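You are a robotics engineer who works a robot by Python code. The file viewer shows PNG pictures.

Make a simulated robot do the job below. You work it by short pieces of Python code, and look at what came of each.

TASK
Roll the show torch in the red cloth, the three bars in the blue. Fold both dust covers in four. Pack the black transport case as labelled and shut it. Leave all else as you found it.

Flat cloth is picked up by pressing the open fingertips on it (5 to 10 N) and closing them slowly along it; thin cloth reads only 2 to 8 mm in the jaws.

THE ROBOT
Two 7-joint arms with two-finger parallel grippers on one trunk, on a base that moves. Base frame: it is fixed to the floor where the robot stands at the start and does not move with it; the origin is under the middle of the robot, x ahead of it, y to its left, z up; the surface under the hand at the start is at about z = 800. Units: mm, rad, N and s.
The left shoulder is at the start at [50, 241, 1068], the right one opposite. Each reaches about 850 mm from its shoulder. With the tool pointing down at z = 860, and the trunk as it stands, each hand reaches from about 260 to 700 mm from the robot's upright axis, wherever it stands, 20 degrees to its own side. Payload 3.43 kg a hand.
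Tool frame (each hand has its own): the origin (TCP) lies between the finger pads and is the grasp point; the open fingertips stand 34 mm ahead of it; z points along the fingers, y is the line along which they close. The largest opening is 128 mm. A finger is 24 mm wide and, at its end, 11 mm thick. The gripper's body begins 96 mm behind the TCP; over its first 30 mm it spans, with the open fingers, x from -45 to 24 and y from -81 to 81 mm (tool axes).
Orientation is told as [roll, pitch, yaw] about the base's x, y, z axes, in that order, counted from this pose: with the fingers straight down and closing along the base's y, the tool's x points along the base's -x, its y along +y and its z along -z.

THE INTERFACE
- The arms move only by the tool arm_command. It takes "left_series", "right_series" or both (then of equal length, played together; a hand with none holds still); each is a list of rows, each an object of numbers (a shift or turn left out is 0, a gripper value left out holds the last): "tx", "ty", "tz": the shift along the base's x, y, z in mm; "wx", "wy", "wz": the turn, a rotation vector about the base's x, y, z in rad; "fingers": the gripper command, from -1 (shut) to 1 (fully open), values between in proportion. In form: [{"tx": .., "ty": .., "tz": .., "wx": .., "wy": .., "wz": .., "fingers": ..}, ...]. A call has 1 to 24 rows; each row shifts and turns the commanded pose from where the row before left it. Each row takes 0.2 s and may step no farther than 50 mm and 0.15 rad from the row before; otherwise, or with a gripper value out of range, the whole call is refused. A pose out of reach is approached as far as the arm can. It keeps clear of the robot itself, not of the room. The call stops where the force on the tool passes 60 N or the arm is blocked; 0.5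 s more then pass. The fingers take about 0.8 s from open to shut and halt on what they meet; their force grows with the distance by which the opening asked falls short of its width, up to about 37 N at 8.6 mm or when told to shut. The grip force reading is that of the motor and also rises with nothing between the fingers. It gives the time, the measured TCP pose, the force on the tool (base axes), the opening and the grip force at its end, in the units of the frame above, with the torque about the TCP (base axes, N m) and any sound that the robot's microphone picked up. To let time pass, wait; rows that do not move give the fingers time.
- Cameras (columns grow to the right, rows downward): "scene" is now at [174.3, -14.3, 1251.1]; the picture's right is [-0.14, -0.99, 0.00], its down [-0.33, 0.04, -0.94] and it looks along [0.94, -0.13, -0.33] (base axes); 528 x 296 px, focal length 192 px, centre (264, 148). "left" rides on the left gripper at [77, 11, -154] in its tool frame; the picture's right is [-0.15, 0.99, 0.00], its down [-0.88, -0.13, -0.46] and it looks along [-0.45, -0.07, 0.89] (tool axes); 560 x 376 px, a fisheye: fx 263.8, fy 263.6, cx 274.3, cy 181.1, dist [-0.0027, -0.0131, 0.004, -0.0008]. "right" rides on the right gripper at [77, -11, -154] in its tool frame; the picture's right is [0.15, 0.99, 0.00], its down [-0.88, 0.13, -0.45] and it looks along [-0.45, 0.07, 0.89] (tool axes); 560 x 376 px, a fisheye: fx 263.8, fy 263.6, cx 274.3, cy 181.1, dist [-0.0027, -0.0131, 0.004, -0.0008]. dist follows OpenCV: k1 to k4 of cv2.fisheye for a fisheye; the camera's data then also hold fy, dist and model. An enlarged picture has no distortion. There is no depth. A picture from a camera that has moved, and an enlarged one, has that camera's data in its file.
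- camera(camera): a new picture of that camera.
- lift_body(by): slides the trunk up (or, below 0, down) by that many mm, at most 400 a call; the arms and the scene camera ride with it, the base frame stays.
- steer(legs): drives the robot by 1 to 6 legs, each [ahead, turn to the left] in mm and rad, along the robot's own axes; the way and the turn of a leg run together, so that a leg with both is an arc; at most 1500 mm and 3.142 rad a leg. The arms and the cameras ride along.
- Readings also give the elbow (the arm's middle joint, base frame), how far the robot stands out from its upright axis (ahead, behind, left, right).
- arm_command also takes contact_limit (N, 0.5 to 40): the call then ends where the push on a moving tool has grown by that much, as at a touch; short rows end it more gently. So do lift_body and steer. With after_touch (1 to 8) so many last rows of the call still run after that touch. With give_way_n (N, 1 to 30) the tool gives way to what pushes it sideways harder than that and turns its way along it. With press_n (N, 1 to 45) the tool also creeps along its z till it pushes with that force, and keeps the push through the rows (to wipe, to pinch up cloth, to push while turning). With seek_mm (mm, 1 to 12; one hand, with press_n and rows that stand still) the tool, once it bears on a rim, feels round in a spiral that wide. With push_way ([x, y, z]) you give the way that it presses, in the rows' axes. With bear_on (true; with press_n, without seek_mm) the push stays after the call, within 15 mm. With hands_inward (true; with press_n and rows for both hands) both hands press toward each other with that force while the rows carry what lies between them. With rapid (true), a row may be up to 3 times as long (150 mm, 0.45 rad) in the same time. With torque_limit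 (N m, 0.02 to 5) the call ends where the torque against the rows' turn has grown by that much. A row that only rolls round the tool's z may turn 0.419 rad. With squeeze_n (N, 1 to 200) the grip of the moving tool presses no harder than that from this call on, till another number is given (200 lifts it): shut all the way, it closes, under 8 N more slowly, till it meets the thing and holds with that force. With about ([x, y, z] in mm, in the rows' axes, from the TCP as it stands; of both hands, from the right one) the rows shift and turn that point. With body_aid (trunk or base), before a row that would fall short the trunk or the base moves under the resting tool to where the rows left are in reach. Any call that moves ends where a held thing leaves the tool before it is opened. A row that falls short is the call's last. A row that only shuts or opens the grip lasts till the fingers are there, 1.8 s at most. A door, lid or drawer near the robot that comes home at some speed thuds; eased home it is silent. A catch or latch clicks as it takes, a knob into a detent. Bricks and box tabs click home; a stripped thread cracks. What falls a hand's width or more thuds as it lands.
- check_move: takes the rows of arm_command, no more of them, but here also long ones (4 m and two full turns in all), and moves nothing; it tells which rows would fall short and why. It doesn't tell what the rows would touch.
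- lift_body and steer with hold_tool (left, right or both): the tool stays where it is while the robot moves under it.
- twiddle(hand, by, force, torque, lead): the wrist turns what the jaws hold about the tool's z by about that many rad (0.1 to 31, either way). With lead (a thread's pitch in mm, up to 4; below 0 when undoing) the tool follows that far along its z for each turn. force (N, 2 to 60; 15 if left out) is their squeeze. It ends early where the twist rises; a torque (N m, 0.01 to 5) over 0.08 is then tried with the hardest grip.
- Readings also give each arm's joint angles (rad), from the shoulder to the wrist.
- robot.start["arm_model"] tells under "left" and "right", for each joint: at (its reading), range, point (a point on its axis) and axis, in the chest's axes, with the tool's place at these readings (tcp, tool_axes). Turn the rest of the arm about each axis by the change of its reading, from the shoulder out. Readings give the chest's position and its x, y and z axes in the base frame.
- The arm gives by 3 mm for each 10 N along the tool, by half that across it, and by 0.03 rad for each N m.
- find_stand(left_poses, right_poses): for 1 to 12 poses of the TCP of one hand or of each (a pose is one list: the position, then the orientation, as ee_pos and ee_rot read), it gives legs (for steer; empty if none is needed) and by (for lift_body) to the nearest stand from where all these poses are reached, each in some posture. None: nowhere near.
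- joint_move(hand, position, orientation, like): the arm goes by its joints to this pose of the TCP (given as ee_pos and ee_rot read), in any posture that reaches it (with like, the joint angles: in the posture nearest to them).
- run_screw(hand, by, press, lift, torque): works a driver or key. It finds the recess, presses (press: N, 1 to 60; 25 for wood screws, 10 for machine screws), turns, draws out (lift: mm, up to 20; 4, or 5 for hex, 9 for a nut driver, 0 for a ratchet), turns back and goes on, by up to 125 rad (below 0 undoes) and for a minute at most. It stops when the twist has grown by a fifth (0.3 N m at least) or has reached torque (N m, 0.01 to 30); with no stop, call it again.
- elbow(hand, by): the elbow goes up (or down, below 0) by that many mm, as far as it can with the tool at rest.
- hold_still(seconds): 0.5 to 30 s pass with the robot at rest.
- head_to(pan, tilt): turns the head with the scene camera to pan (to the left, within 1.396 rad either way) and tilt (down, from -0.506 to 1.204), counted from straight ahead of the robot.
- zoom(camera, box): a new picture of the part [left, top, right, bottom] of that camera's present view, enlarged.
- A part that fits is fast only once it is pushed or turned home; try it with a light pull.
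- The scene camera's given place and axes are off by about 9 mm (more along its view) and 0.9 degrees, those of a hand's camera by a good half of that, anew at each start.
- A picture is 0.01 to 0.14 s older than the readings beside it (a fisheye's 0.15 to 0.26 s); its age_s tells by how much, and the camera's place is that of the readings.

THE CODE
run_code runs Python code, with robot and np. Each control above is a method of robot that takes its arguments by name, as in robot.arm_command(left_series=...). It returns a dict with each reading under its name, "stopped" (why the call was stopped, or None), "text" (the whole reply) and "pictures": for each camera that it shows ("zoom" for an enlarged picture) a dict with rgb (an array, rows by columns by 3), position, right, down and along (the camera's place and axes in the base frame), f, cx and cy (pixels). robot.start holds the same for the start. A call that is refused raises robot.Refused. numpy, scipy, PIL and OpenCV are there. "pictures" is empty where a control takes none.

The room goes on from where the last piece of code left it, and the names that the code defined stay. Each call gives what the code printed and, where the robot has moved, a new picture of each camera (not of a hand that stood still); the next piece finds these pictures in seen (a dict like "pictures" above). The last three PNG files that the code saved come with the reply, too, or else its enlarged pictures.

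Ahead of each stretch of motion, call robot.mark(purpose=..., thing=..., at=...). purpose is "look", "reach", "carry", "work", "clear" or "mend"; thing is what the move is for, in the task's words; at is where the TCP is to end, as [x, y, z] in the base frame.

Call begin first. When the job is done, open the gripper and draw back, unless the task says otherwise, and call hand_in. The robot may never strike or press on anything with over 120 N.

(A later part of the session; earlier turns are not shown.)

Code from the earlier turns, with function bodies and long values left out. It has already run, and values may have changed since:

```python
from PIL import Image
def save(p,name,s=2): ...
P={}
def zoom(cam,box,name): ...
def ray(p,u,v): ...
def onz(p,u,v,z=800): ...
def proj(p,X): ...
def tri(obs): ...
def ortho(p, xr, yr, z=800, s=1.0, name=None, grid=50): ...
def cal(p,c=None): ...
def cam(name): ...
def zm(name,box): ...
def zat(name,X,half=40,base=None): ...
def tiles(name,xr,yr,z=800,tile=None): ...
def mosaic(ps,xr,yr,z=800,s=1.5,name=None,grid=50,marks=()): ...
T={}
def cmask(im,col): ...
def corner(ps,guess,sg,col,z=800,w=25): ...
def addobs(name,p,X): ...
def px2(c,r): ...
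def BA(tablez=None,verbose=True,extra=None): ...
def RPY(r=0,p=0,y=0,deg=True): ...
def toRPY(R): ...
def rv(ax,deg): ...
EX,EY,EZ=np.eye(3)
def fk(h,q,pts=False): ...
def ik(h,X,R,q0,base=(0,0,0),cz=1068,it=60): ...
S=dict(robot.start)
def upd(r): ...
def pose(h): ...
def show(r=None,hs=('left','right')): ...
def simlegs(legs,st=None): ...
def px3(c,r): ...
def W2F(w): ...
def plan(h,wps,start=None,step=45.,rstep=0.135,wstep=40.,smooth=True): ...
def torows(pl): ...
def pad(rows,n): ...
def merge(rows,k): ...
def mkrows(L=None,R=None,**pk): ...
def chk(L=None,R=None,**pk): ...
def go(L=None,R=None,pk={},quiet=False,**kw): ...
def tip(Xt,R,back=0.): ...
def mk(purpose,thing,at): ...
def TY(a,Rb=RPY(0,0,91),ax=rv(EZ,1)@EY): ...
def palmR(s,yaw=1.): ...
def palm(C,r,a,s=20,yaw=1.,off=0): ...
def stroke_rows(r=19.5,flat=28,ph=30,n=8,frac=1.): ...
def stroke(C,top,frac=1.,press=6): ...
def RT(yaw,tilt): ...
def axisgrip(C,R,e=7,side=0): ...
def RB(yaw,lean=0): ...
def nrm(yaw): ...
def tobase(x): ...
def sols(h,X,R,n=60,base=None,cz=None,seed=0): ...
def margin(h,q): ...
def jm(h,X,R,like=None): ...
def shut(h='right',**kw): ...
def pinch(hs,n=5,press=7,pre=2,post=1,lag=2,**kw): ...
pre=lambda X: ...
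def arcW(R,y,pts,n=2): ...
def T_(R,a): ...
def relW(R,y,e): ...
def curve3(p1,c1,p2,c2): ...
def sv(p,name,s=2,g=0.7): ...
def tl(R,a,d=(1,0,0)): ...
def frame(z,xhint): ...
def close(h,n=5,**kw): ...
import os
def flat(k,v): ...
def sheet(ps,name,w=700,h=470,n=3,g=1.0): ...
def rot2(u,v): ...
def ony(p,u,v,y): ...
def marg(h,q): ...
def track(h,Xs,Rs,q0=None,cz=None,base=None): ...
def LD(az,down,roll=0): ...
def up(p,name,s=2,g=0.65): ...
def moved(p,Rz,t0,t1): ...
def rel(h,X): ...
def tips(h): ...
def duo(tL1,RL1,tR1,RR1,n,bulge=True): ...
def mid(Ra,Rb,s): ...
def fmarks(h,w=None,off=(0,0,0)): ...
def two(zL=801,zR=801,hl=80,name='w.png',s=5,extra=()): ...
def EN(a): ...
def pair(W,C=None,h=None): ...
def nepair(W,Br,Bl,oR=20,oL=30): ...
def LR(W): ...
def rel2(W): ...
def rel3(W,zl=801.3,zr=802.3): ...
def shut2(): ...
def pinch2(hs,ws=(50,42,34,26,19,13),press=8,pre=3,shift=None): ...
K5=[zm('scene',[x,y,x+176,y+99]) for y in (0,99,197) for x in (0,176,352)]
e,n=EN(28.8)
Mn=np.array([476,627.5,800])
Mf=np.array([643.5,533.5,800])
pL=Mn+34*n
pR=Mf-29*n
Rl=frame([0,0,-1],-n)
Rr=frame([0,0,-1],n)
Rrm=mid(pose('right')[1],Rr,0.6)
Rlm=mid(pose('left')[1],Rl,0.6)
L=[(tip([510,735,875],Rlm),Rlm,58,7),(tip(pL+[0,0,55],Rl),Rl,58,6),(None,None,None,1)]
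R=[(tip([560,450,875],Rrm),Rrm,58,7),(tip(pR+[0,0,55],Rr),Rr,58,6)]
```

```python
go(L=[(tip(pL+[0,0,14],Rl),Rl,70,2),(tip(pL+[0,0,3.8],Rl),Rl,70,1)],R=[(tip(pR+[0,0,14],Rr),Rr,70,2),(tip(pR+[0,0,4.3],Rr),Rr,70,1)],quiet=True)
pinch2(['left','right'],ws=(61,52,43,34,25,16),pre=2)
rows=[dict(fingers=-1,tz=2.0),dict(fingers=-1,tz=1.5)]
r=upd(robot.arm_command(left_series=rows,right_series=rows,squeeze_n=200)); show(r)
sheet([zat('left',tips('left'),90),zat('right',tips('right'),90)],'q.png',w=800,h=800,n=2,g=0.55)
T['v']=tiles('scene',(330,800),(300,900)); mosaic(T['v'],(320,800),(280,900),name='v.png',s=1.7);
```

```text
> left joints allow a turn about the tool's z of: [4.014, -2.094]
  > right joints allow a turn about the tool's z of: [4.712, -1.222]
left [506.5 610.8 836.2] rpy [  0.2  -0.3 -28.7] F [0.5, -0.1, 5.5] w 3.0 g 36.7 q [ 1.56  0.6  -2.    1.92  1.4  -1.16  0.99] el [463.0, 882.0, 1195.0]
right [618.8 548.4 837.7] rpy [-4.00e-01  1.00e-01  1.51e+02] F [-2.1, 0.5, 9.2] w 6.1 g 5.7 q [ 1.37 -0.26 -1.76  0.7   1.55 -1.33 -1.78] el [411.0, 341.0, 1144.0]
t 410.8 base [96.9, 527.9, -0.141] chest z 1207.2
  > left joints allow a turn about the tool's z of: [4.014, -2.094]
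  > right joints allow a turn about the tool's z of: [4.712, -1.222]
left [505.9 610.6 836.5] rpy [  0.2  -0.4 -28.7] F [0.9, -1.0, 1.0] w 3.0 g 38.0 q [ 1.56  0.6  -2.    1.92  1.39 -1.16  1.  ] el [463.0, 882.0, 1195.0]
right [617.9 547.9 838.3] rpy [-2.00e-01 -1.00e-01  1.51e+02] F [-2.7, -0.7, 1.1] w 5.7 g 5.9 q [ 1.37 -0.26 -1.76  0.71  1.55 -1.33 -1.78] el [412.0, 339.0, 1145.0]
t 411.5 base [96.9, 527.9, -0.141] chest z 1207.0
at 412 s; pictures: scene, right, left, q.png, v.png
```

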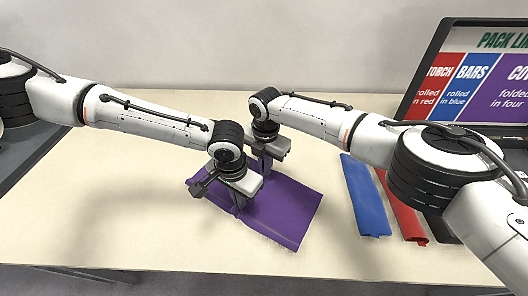

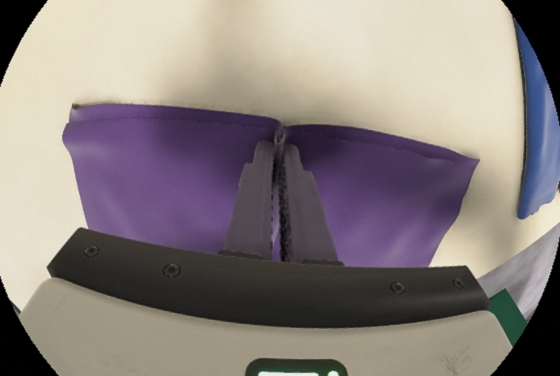

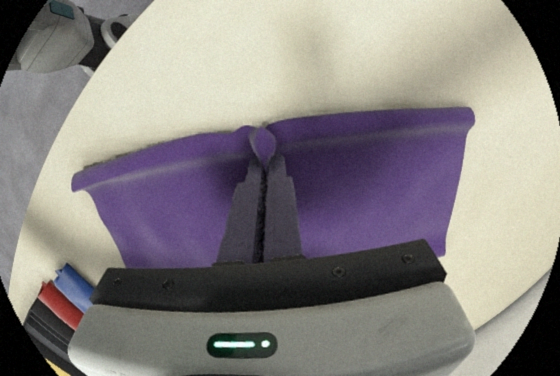

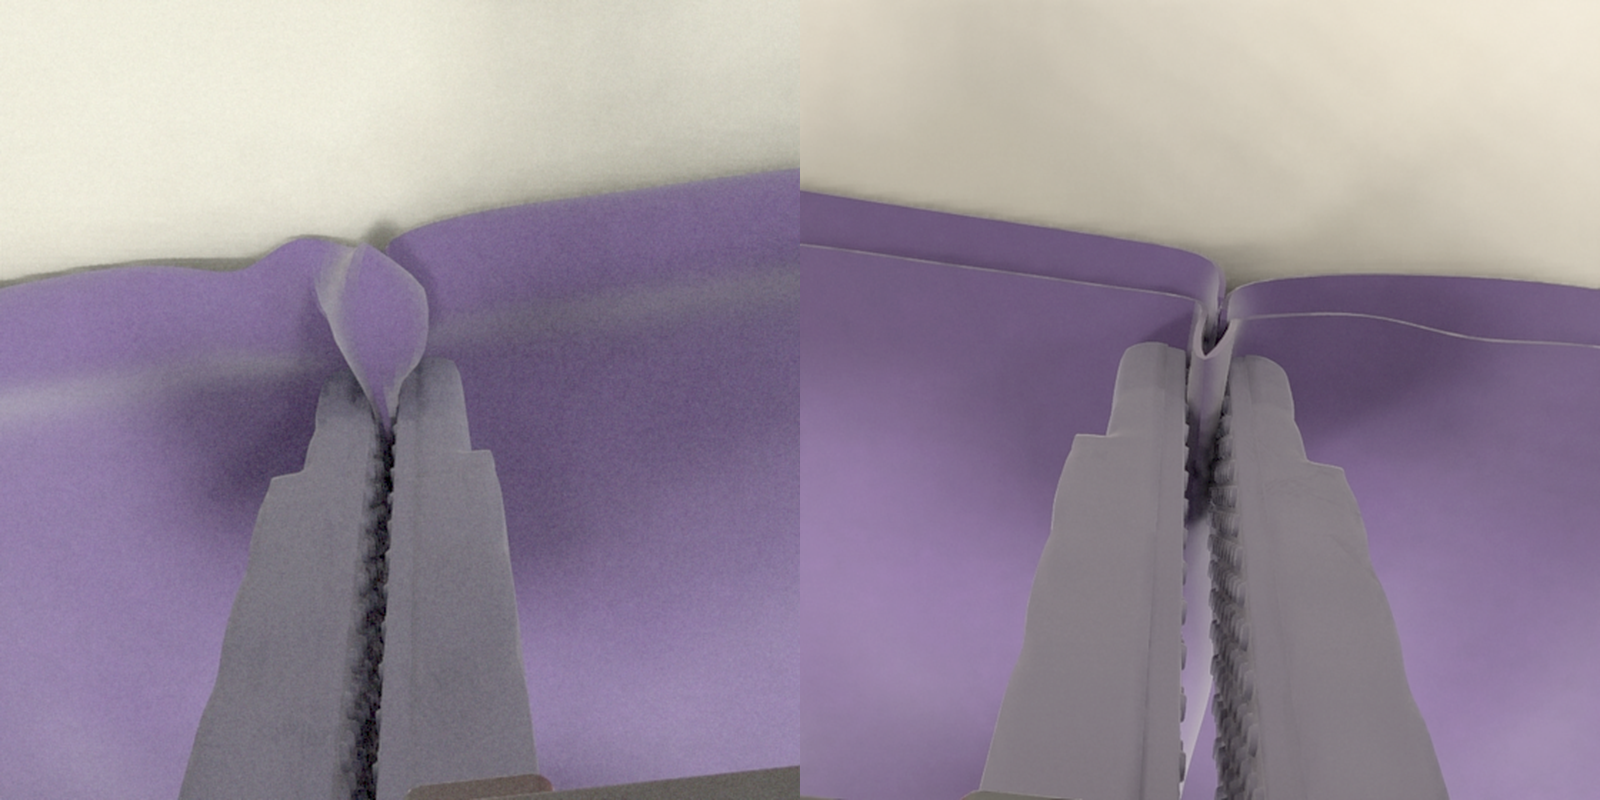

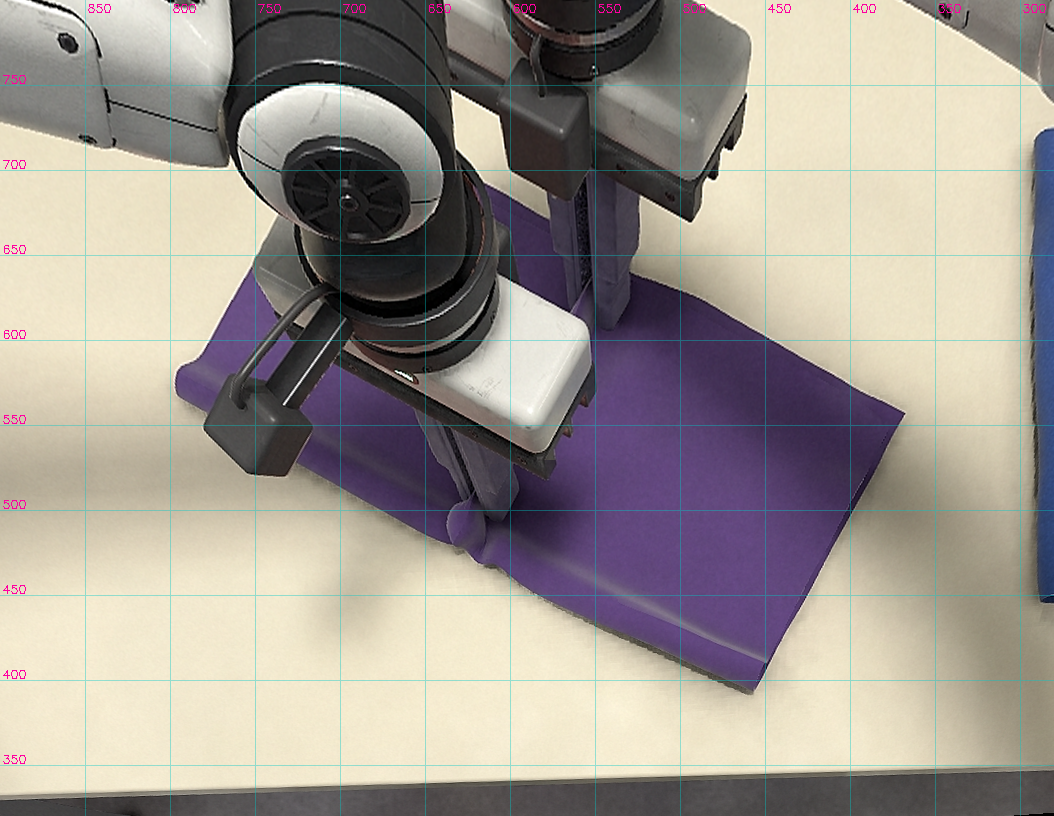

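```python
m0=(tips('left')+tips('right'))/2; m0[2]=800; hw=np.linalg.norm(tips('left')-tips('right'))/2; print(hw)
def duo2(W):
    "W: (x,y,height,azimuth of right->left line,lean toward the trailing side,rows[,width])"
    L=[];R=[]
    for w in W:
        a=np.radians(w[3]); e_=np.array([np.cos(a),np.sin(a),0]); n_=np.array([e_[1],-e_[0],0]); c=np.array([w[0],w[1],800+w[2]],float)
        A,B=tl(frame([0,0,-1],e_),w[4],n_),tl(frame([0,0,-1],-e_),w[4],n_); wd=w[6] if len(w)>6 else None
        L.append((tip(c+hw*e_,A),A,wd,w[5])); R.append((tip(c-hw*e_,B),B,wd,w[5]))
    return L,R
L,R=duo2([(m0[0],m0[1],60,150.7,0,2),(m0[0],m0[1],150,150.7,0,3),(m0[0]+10,m0[1]-10,215,146,0,2),(600,530,228,130,2,3),(640,480,228,110,5,3),(675,445,225,91.5,8,3),(675,445,225,91.5,8,3)])
mk('work','fold the dust cover in four',L[-1][0])
if chk(L=L,R=R): go(L=L,R=R)
sheet([zat('scene',[675,445,920],45),zm('left',[210,60,340,190]),zm('right',[210,60,340,190])],'q.png',w=900,h=620,n=2,g=0.55)
```

```text
64.03166539254836
19 rows (x1): every row is in reach
  > left joints allow a turn about the tool's z of: [2.443, -3.491]
  > right joints allow a turn about the tool's z of: [3.84, -2.094]
left [ 668.2  509.4 1058.6] rpy [  8.    0.2 -88.5] F [-0.2, 0.0, -0.4] w 3.0 g 36.9 q [ 1.81  0.22 -1.69  1.18  1.69 -1.54 -0.45] el [481.0, 765.0, 1278.0]
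right [ 672.2  380.1 1058.1] rpy [-8.2 -0.2 91.6] F [-1.0, 1.2, 1.1] w 5.3 g 4.2 q [ 1.75  0.23 -1.59  1.1   1.63 -1.56 -0.86] el [406.0, 191.0, 1260.0]
t 415.8 base [96.9, 527.9, -0.141] chest z 1206.6
at 416 s; pictures: scene, right, left, q.png
```

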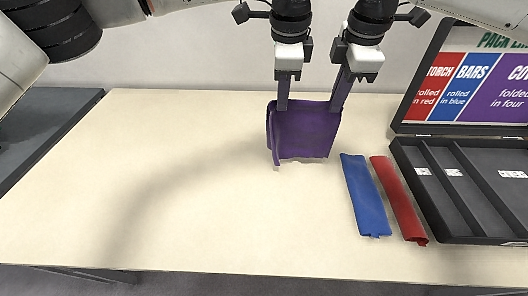

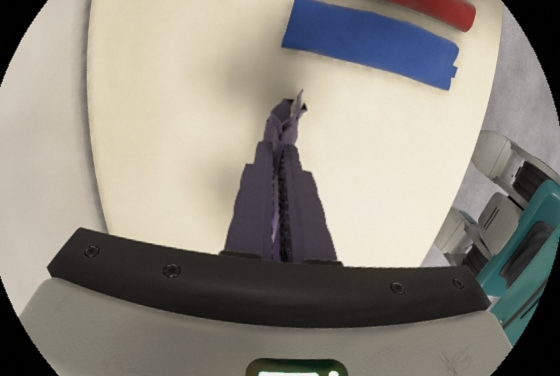

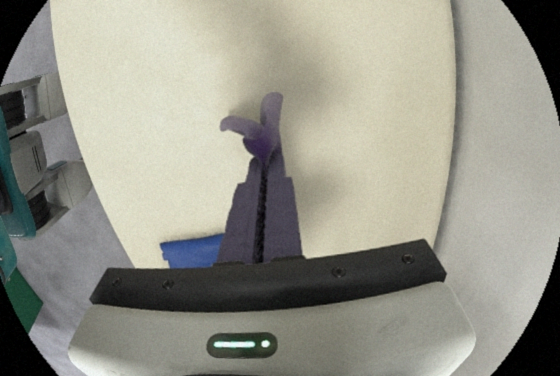

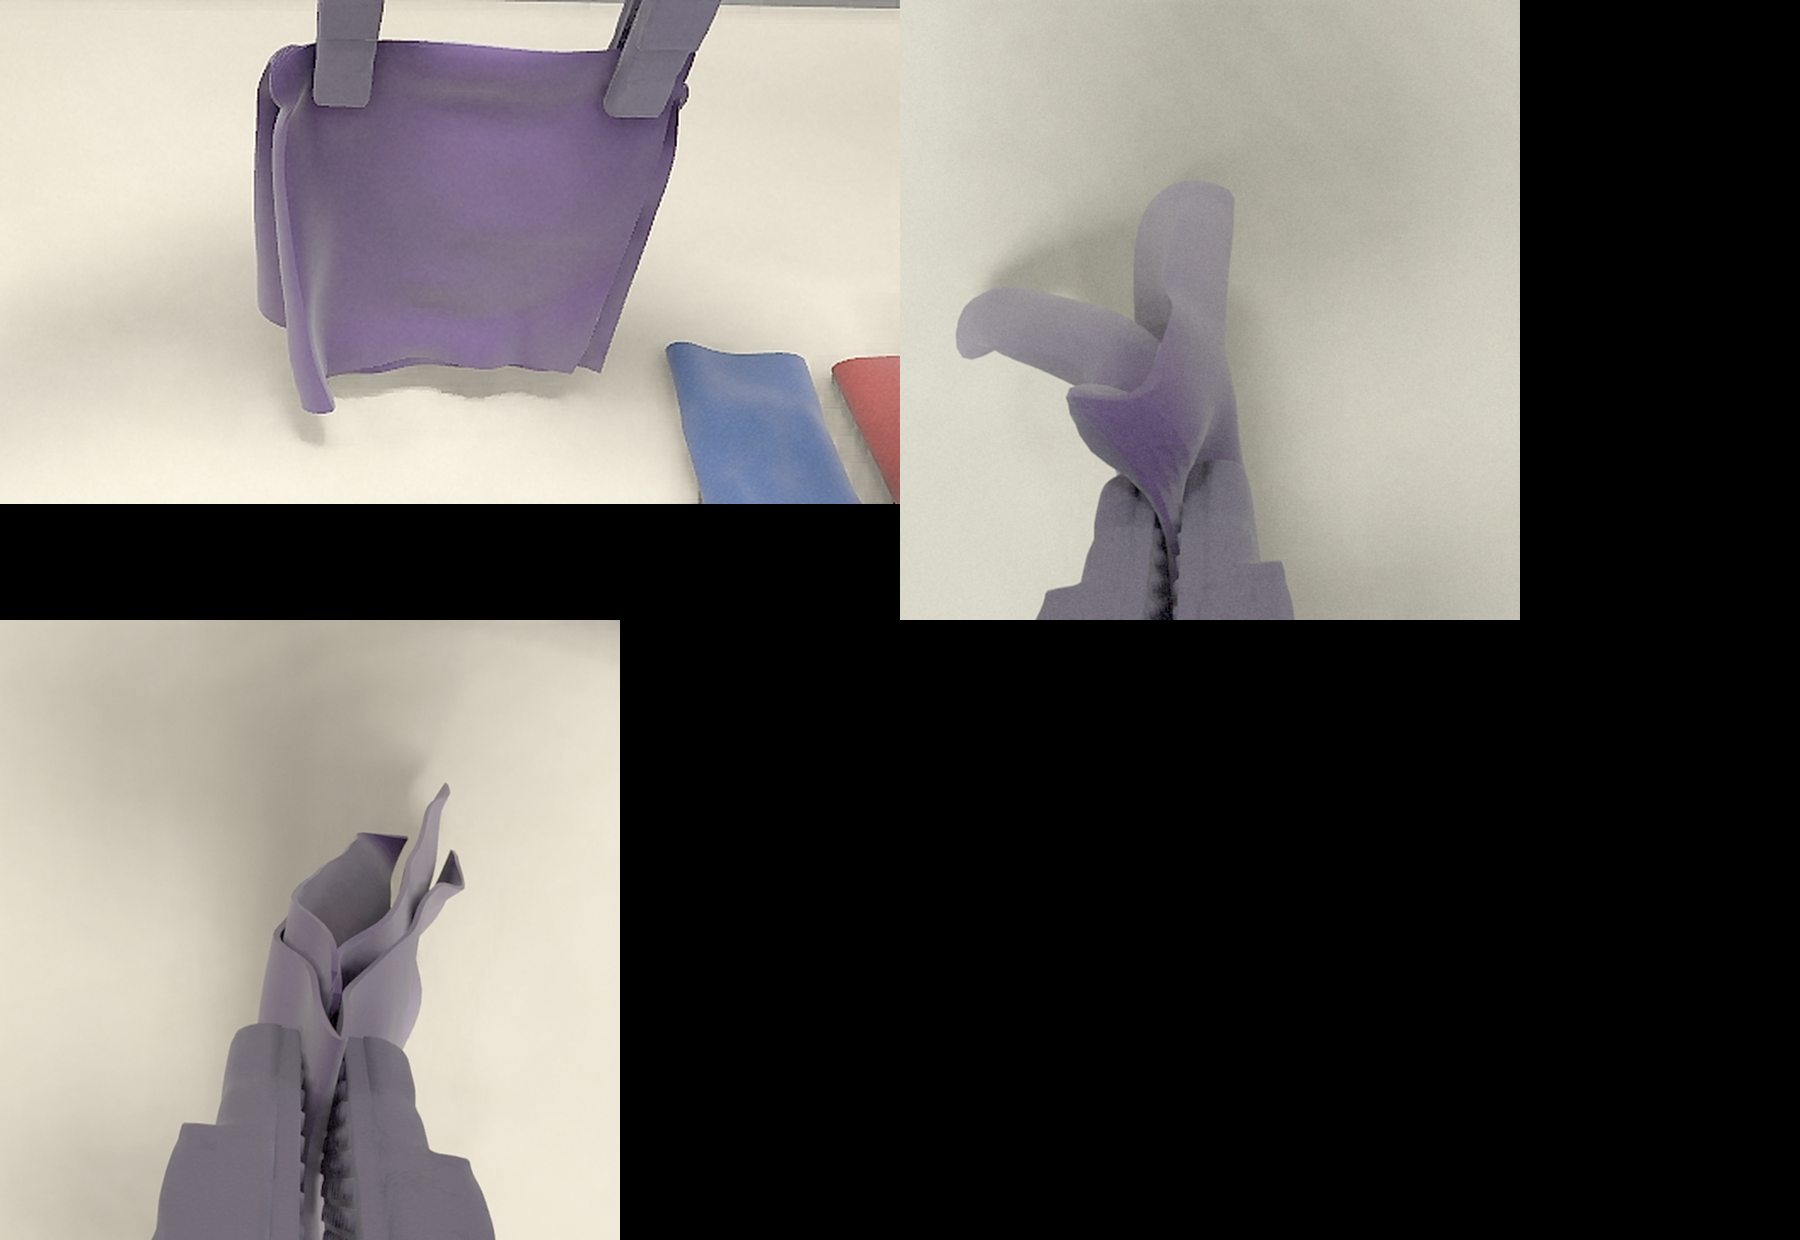

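```python
L,R=duo2([(560,445,228,91.5,2,3),(450,445,215,91.5,-4,3),(440,445,190,91.5,-6,2),(470,445,155,91.5,-8,2),(545,445,85,91.5,-10,3),(615,445,30,91.5,-12,3),(636,445,13,91.5,-12,2),
          (644,445,13,91.5,-12,1,24),(660,445,16,91.5,-12,1,56),(662,445,50,91.5,-8,2,56),(640,445,130,91.5,0,3,56),(640,445,130,91.5,0,1,56)])
mk('carry','folded dust cover',L[6][0])
if chk(L=L,R=R): go(L=L,R=R)
T['v']=tiles('scene',(380,720),(300,600)); mosaic(T['v'],(370,730),(290,600),z=808,name='v.png',s=3)
sheet([zat('left',[560,500,810],110),zat('right',[560,390,810],110)],'q.png',w=900,h=900,n=2,g=0.55)
```

```text
26 rows (x2): right hand would fall short: row 10 (row 10: the arm is stretched; short by 17.0 mm and 0.0 rad; another posture of the arm reaches the last pose; with body_aid the robot looks for a place from which the rows are in reach)
at 417 s; pictures: scene, v.png, q.png
```

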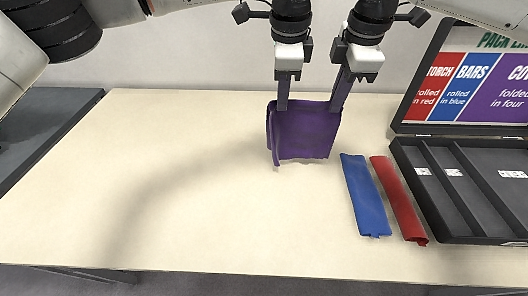

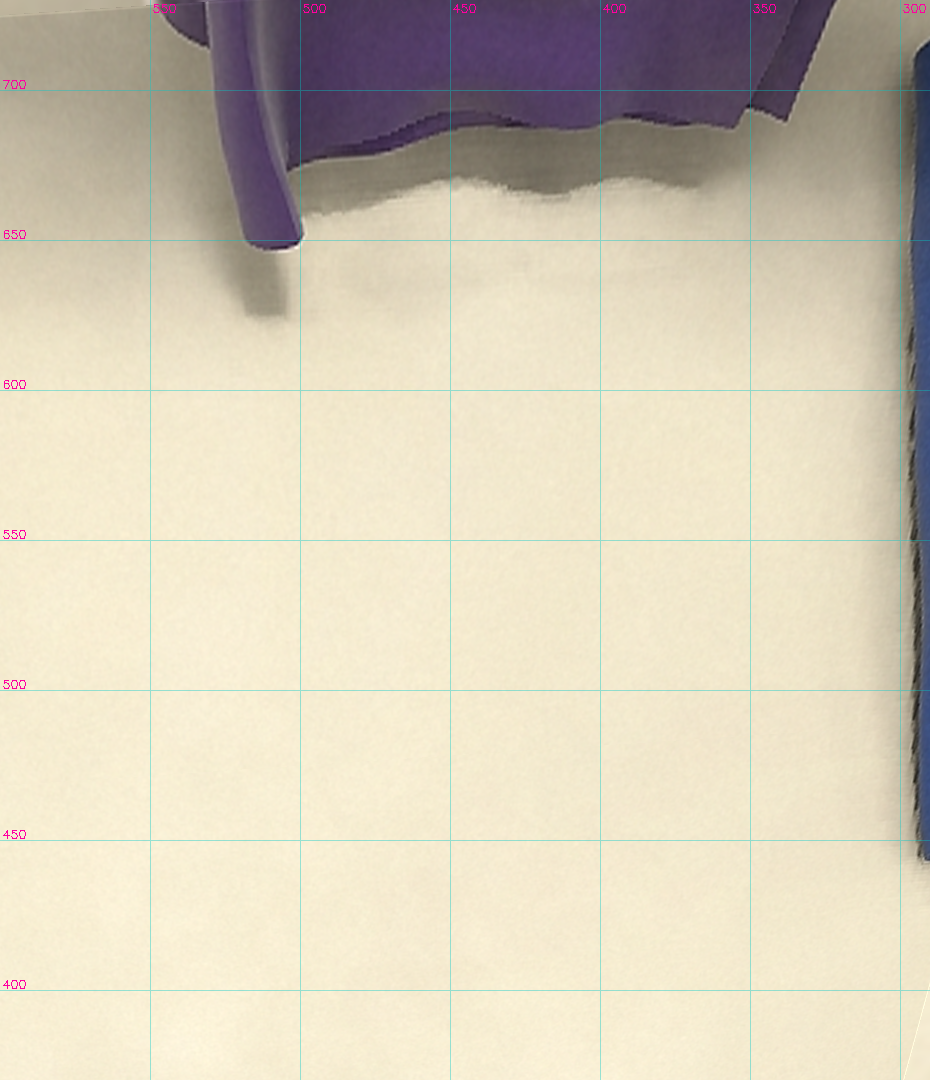

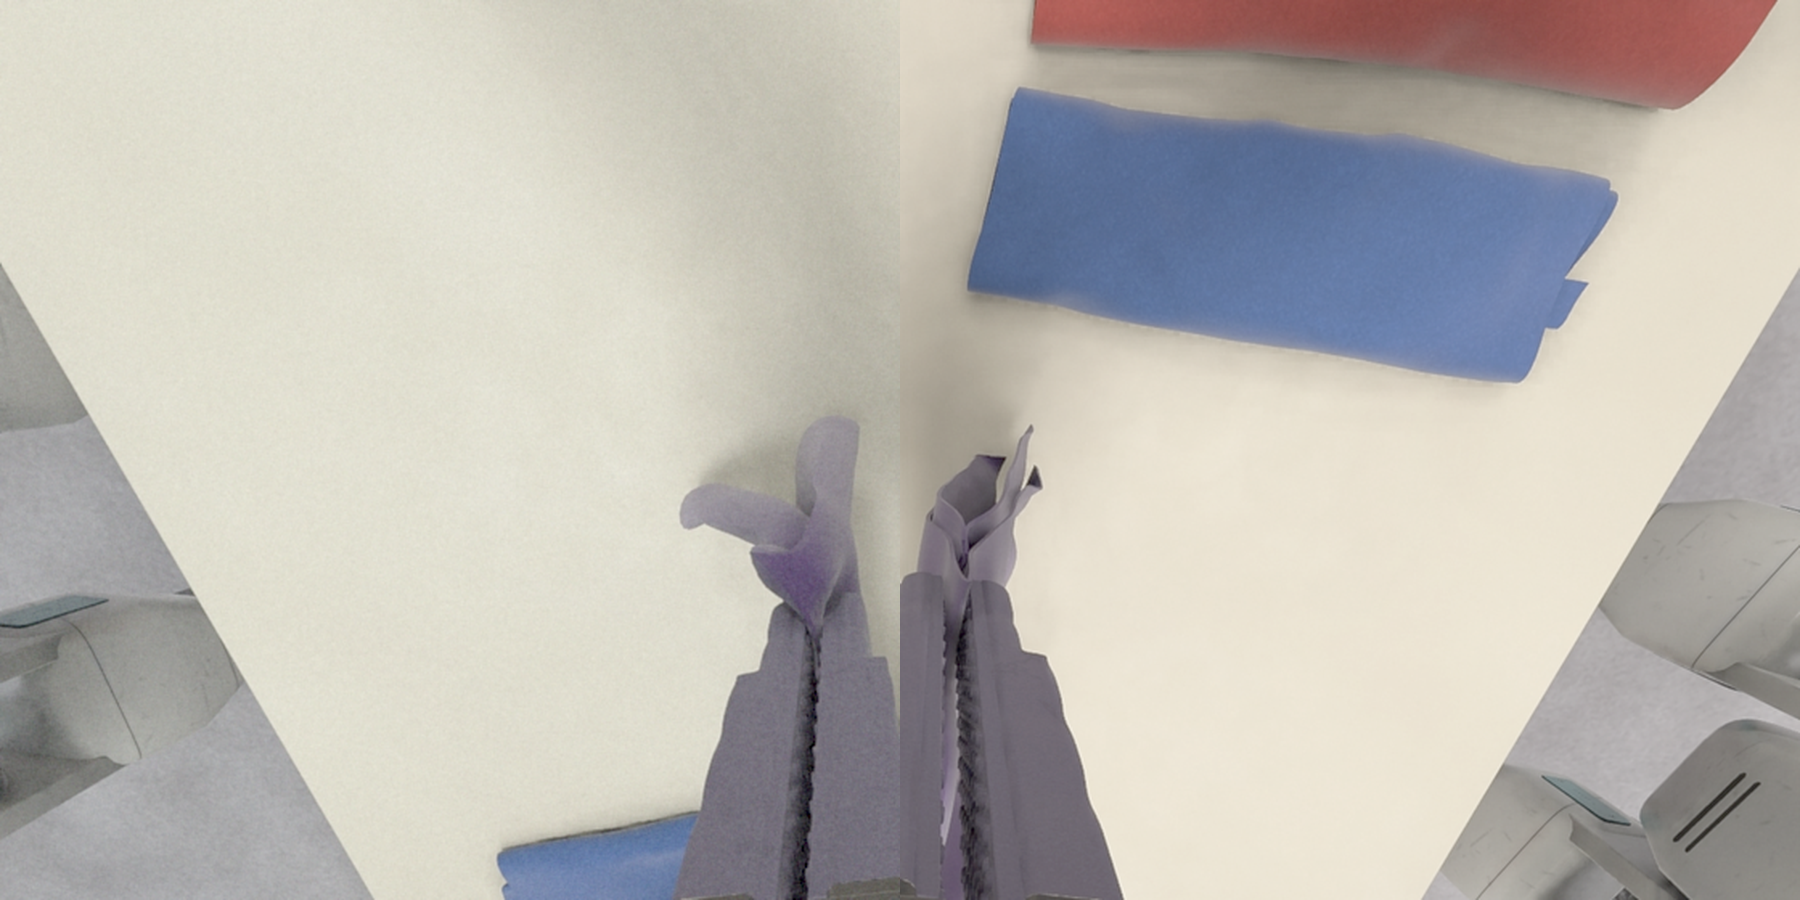

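```python
L,R=duo2([(550,445,230,91.5,2,3),(440,445,225,91.5,-3,3),(422,445,200,91.5,-5,2),(450,445,165,91.5,-6,2),(525,445,92,91.5,-7,3),(597,445,32,91.5,-7,3),(620,445,13,91.5,-7,2),
          (628,445,13,91.5,-7,1,24),(644,445,16,91.5,-6,1,56),(646,445,50,91.5,-3,2,56),(625,445,130,91.5,0,3,56),(625,445,130,91.5,0,1,56)])
mk('carry','folded dust cover',L[6][0])
if chk(L=L,R=R): go(L=L,R=R)
T['v']=tiles('scene',(380,720),(300,600)); mosaic(T['v'],(370,730),(290,600),z=808,name='v.png',s=3)
sheet([zat('left',[540,500,810],110),zat('right',[540,390,810],110)],'q.png',w=900,h=900,n=2,g=0.55)
```

```text
26 rows (x2): every row is in reach
  > left joints allow a turn about the tool's z of: [2.618, -3.665]
  > right joints allow a turn about the tool's z of: [3.84, -2.094]
left [623.9 509.2 964.6] rpy [ -0.2  -0.1 -88.5] F [-0.3, 0.0, -0.3] w 56.2 g 0.0 q [ 1.68  0.25 -1.76  1.29  1.73 -1.44 -0.39] el [487.0, 775.0, 1235.0]
right [627.2 380.7 964.6] rpy [ 0.3  0.4 91.5] F [-0.2, 0.4, 0.5] w 55.9 g 0.1 q [ 1.64  0.26 -1.7   1.21  1.67 -1.5  -0.79] el [407.0, 180.0, 1223.0]
t 423.1 base [97.0, 527.9, -0.141] chest z 1204.7
at 423 s; pictures: scene, right, left, v.png, q.png
```

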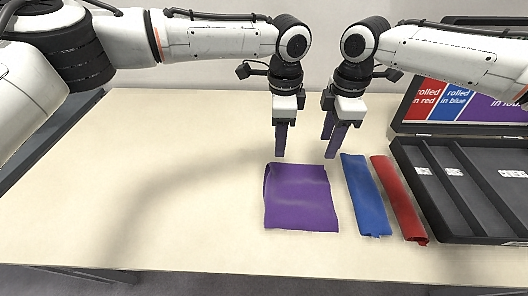

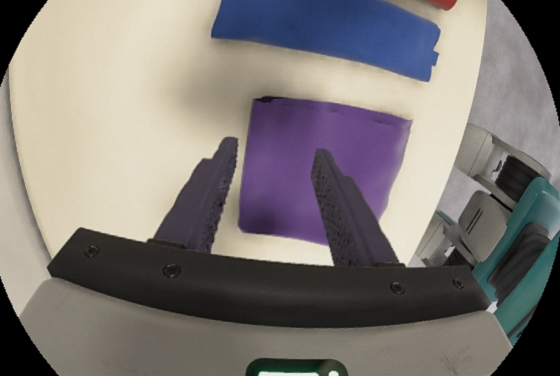

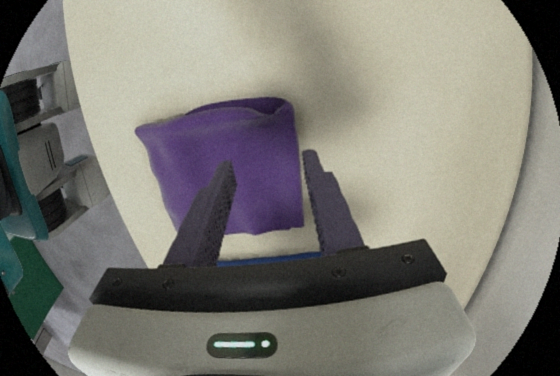

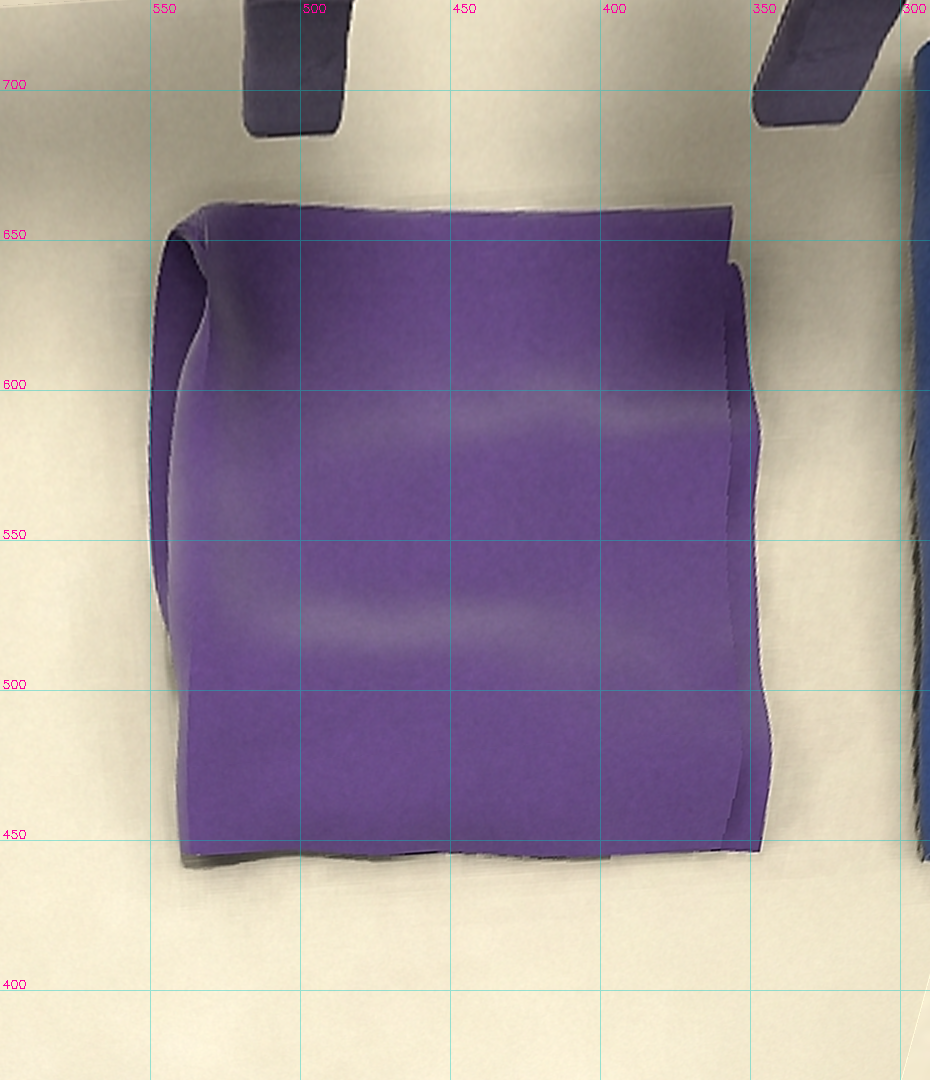

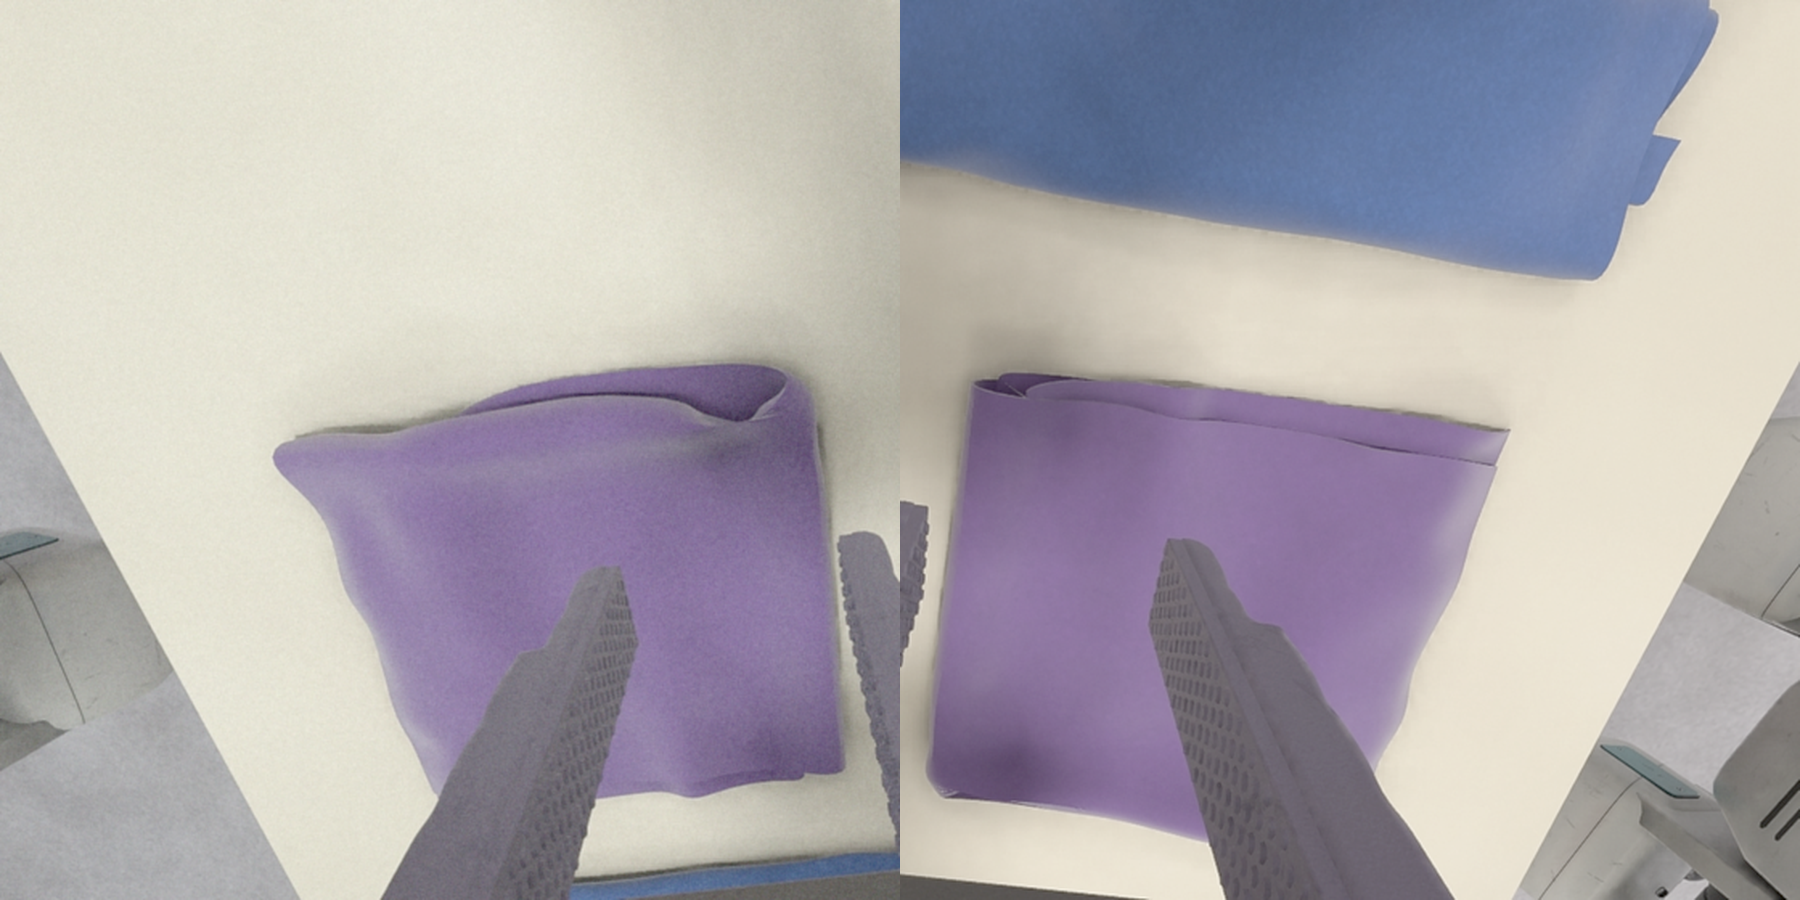

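```python
k=cal(P['k1']); s=176/660
def K(u,v,z): return np.round(onz(k,u*s,v*(99/370),z))
for nm,(u,v,z) in dict(my_nearleft=(912,733,800),my_farleft=(1405,624,800),g_near0=(897,710,800),g_far0=(1372,604,800),g_near1=(798,438,800),green_l=(830,450,805),green_r=(930,440,805),green_front=(870,462,802),green_top=(885,420,870),tan0=(820,470,800),tan1=(812,442,800),tan2=(920,461,800),cyan0=(843,517,800),cyan1=(828,477,800),case_near=(868,507,860),cab_corner=(505,432,900),cab_floor=(540,595,0),cab_floor2=(135,642,0),cab_far=(598,460,0),stool=(60,1000,0)).items(): print(nm,K(u,v,z))
print(k['position'])
```

```text
my_nearleft [ 323. 1318.  800.]
my_farleft [1083. 1333.  800.]
g_near0 [ 314. 1367.  800.]
g_far0 [1081. 1397.  800.]
g_near1 [ 287. 2594.  800.]
green_l [ 356. 2445.  805.]
green_r [ 618. 2450.  805.]
green_front [ 439. 2329.  802.]
green_top [ 502. 2448.  870.]
tan0 [ 317. 2313.  800.]
tan1 [ 320. 2546.  800.]
tan2 [ 558. 2304.  800.]
cyan0 [ 331. 2009.  800.]
cyan1 [ 329. 2258.  800.]
case_near [ 369. 1900.  860.]
cab_corner [-363. 2511.  900.]
cab_floor [-712. 3502.    0.]
cab_floor2 [-1976.  3562.     0.]
cab_far [-756. 5228.    0.]
stool [-1228.  2007.     0.]
[ 203.33624757  639.04413172 1375.08145828]
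at 423 s; pictures: none, as the robot has not moved
```

```python
b=S['robot x, y, heading']; Rb=rv(EZ,np.degrees(b[2]))
def B2W(v): 
    b=S['robot x, y, heading']; return rv(EZ,np.degrees(b[2]))@np.array(v,float)+[b[0],b[1],0]
L=[(B2W([430,215,1090]),Rb@RPY(0,0,-90),58,6)]; R=[(B2W([430,-215,1090]),Rb@RPY(0,0,90),58,6)]
mk('clear','folded dust cover',L[0][0])
if chk(L=L,R=R): go(L=L,R=R,quiet=True)
legs=[[-260,0.85],[0,0.86]]; print(simlegs(legs))
mk('look','second dust cover',pose('left')[0])
r=upd(robot.steer(legs=legs)); show(r,())
r=upd(robot.head_to(pan=1.39,tilt=0.4)); P['k6']=cam('scene')
K6=[zm('scene',[x,y,x+176,y+99]) for y in (0,99,197) for x in (0,176,352)]
sheet(K6,'k6.png',w=660,h=370,g=0.85)
sheet([cam('left'),cam('right')],'q.png',w=980,h=660,n=2,g=0.7)
```

```text
6 rows (x1): every row is in reach
[-145.23902289  457.22201981    1.569     ]
t 430.4 base [-141.6, 451.4, 1.592] chest z 1207.2
at 432 s; pictures: scene, right, left, k6.png, q.png
```

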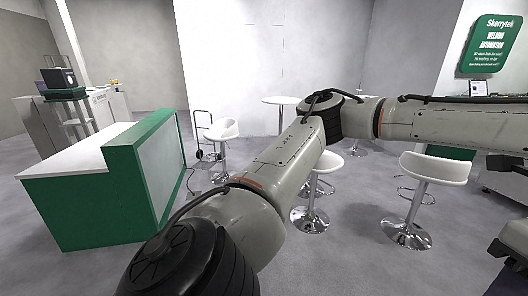

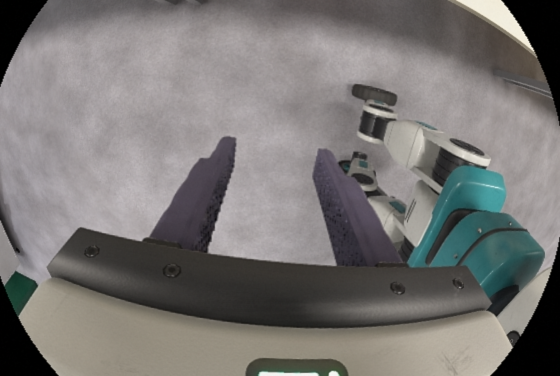

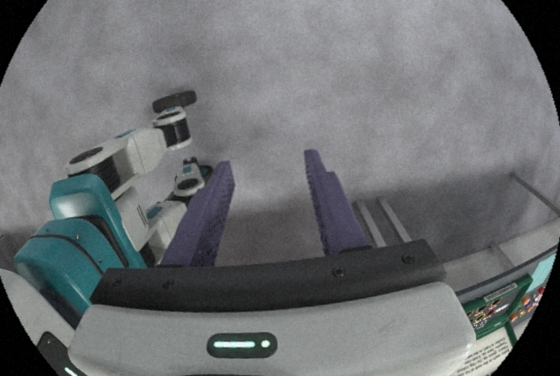

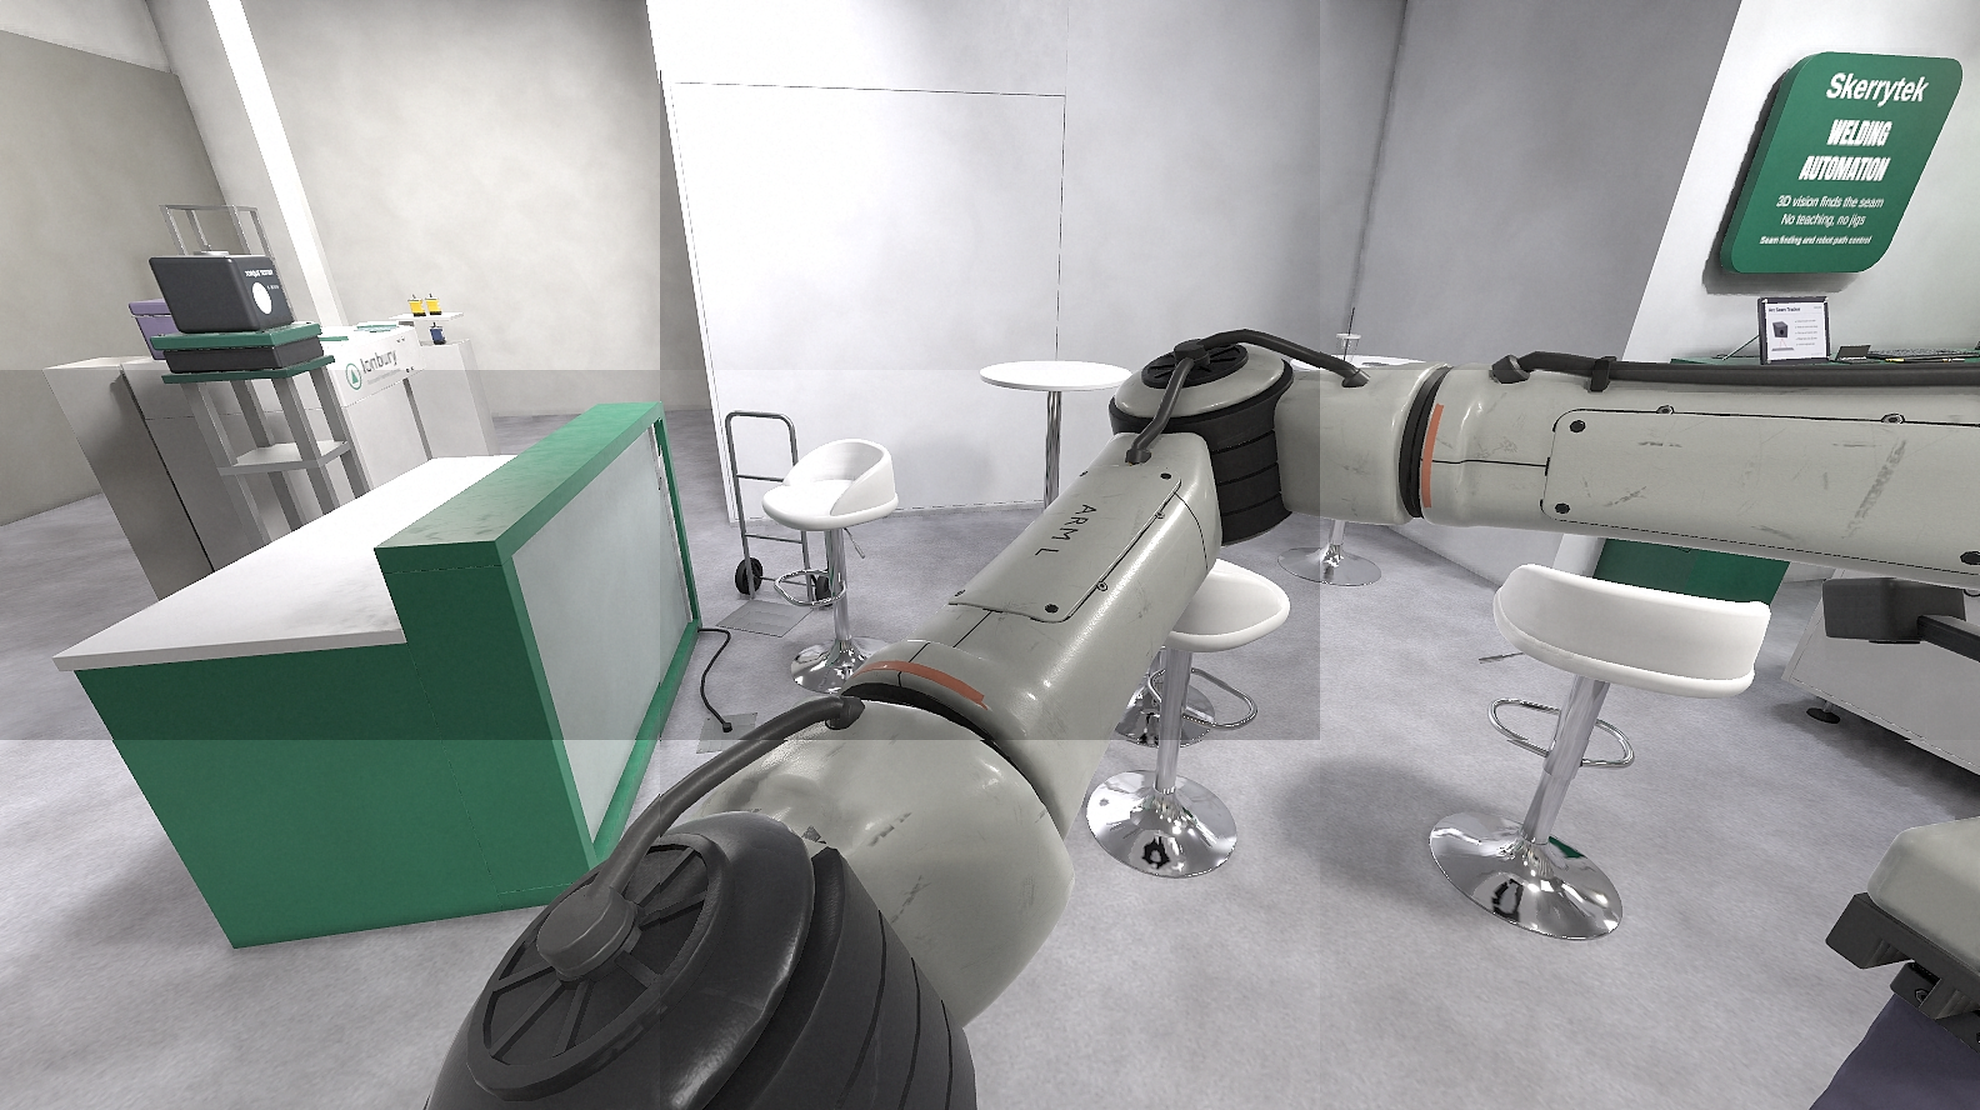

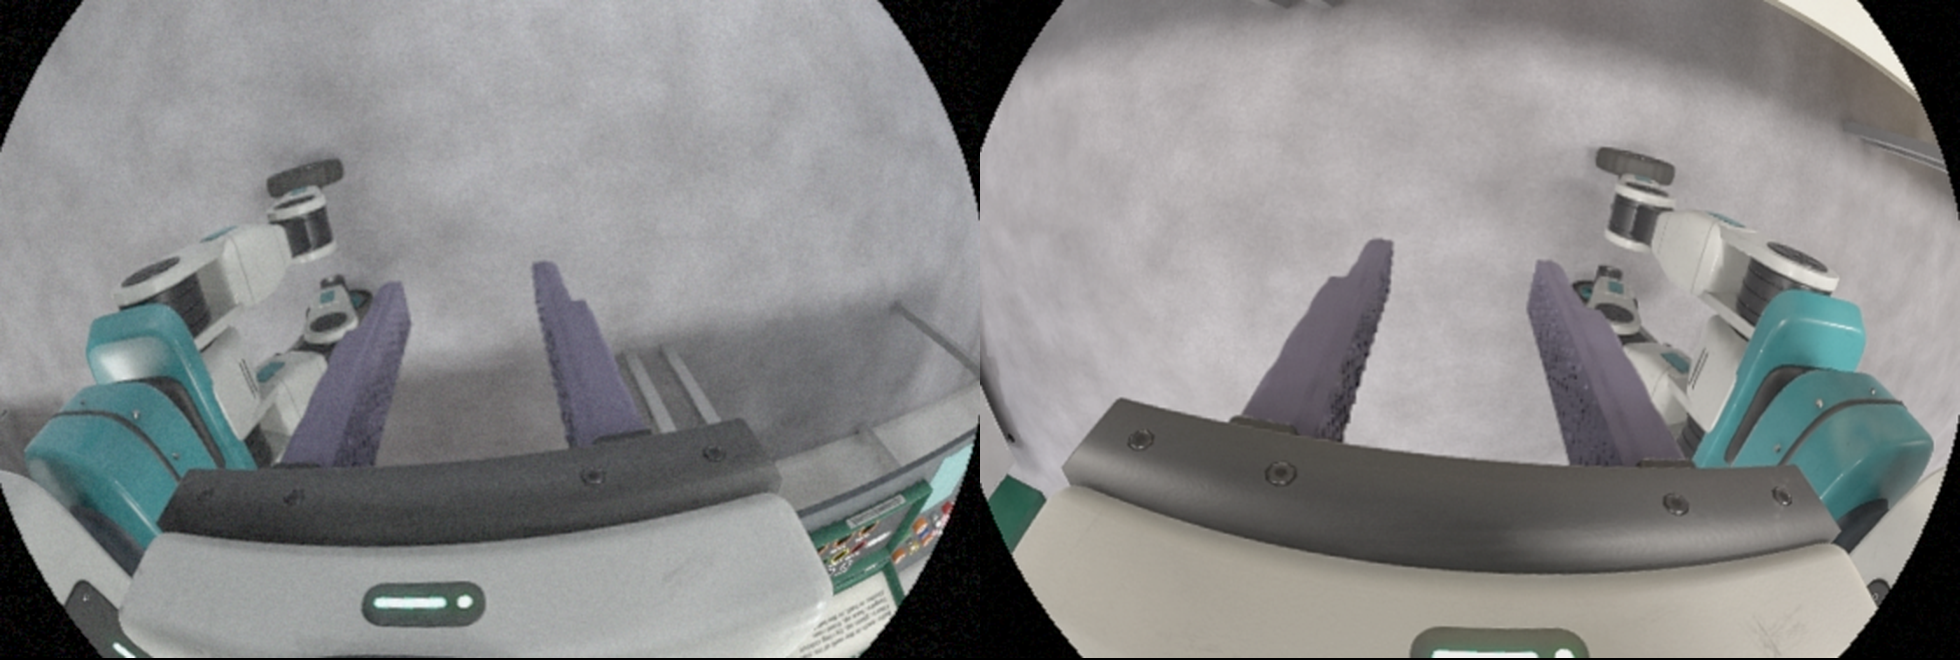

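```python
Z=[zm('scene',b) for b in ([15,60,85,100],[80,65,140,99],[255,75,395,154])]
r=upd(robot.head_to(pan=-1.3,tilt=0.75)); P['k7']=cam('scene')
sheet(Z,'k3.png',w=900,h=505,n=2,g=0.9); sv(P['k7'],'k7.png',3,0.6)
```

```text
at 435 s; pictures: scene, k3.png, k7.png
```

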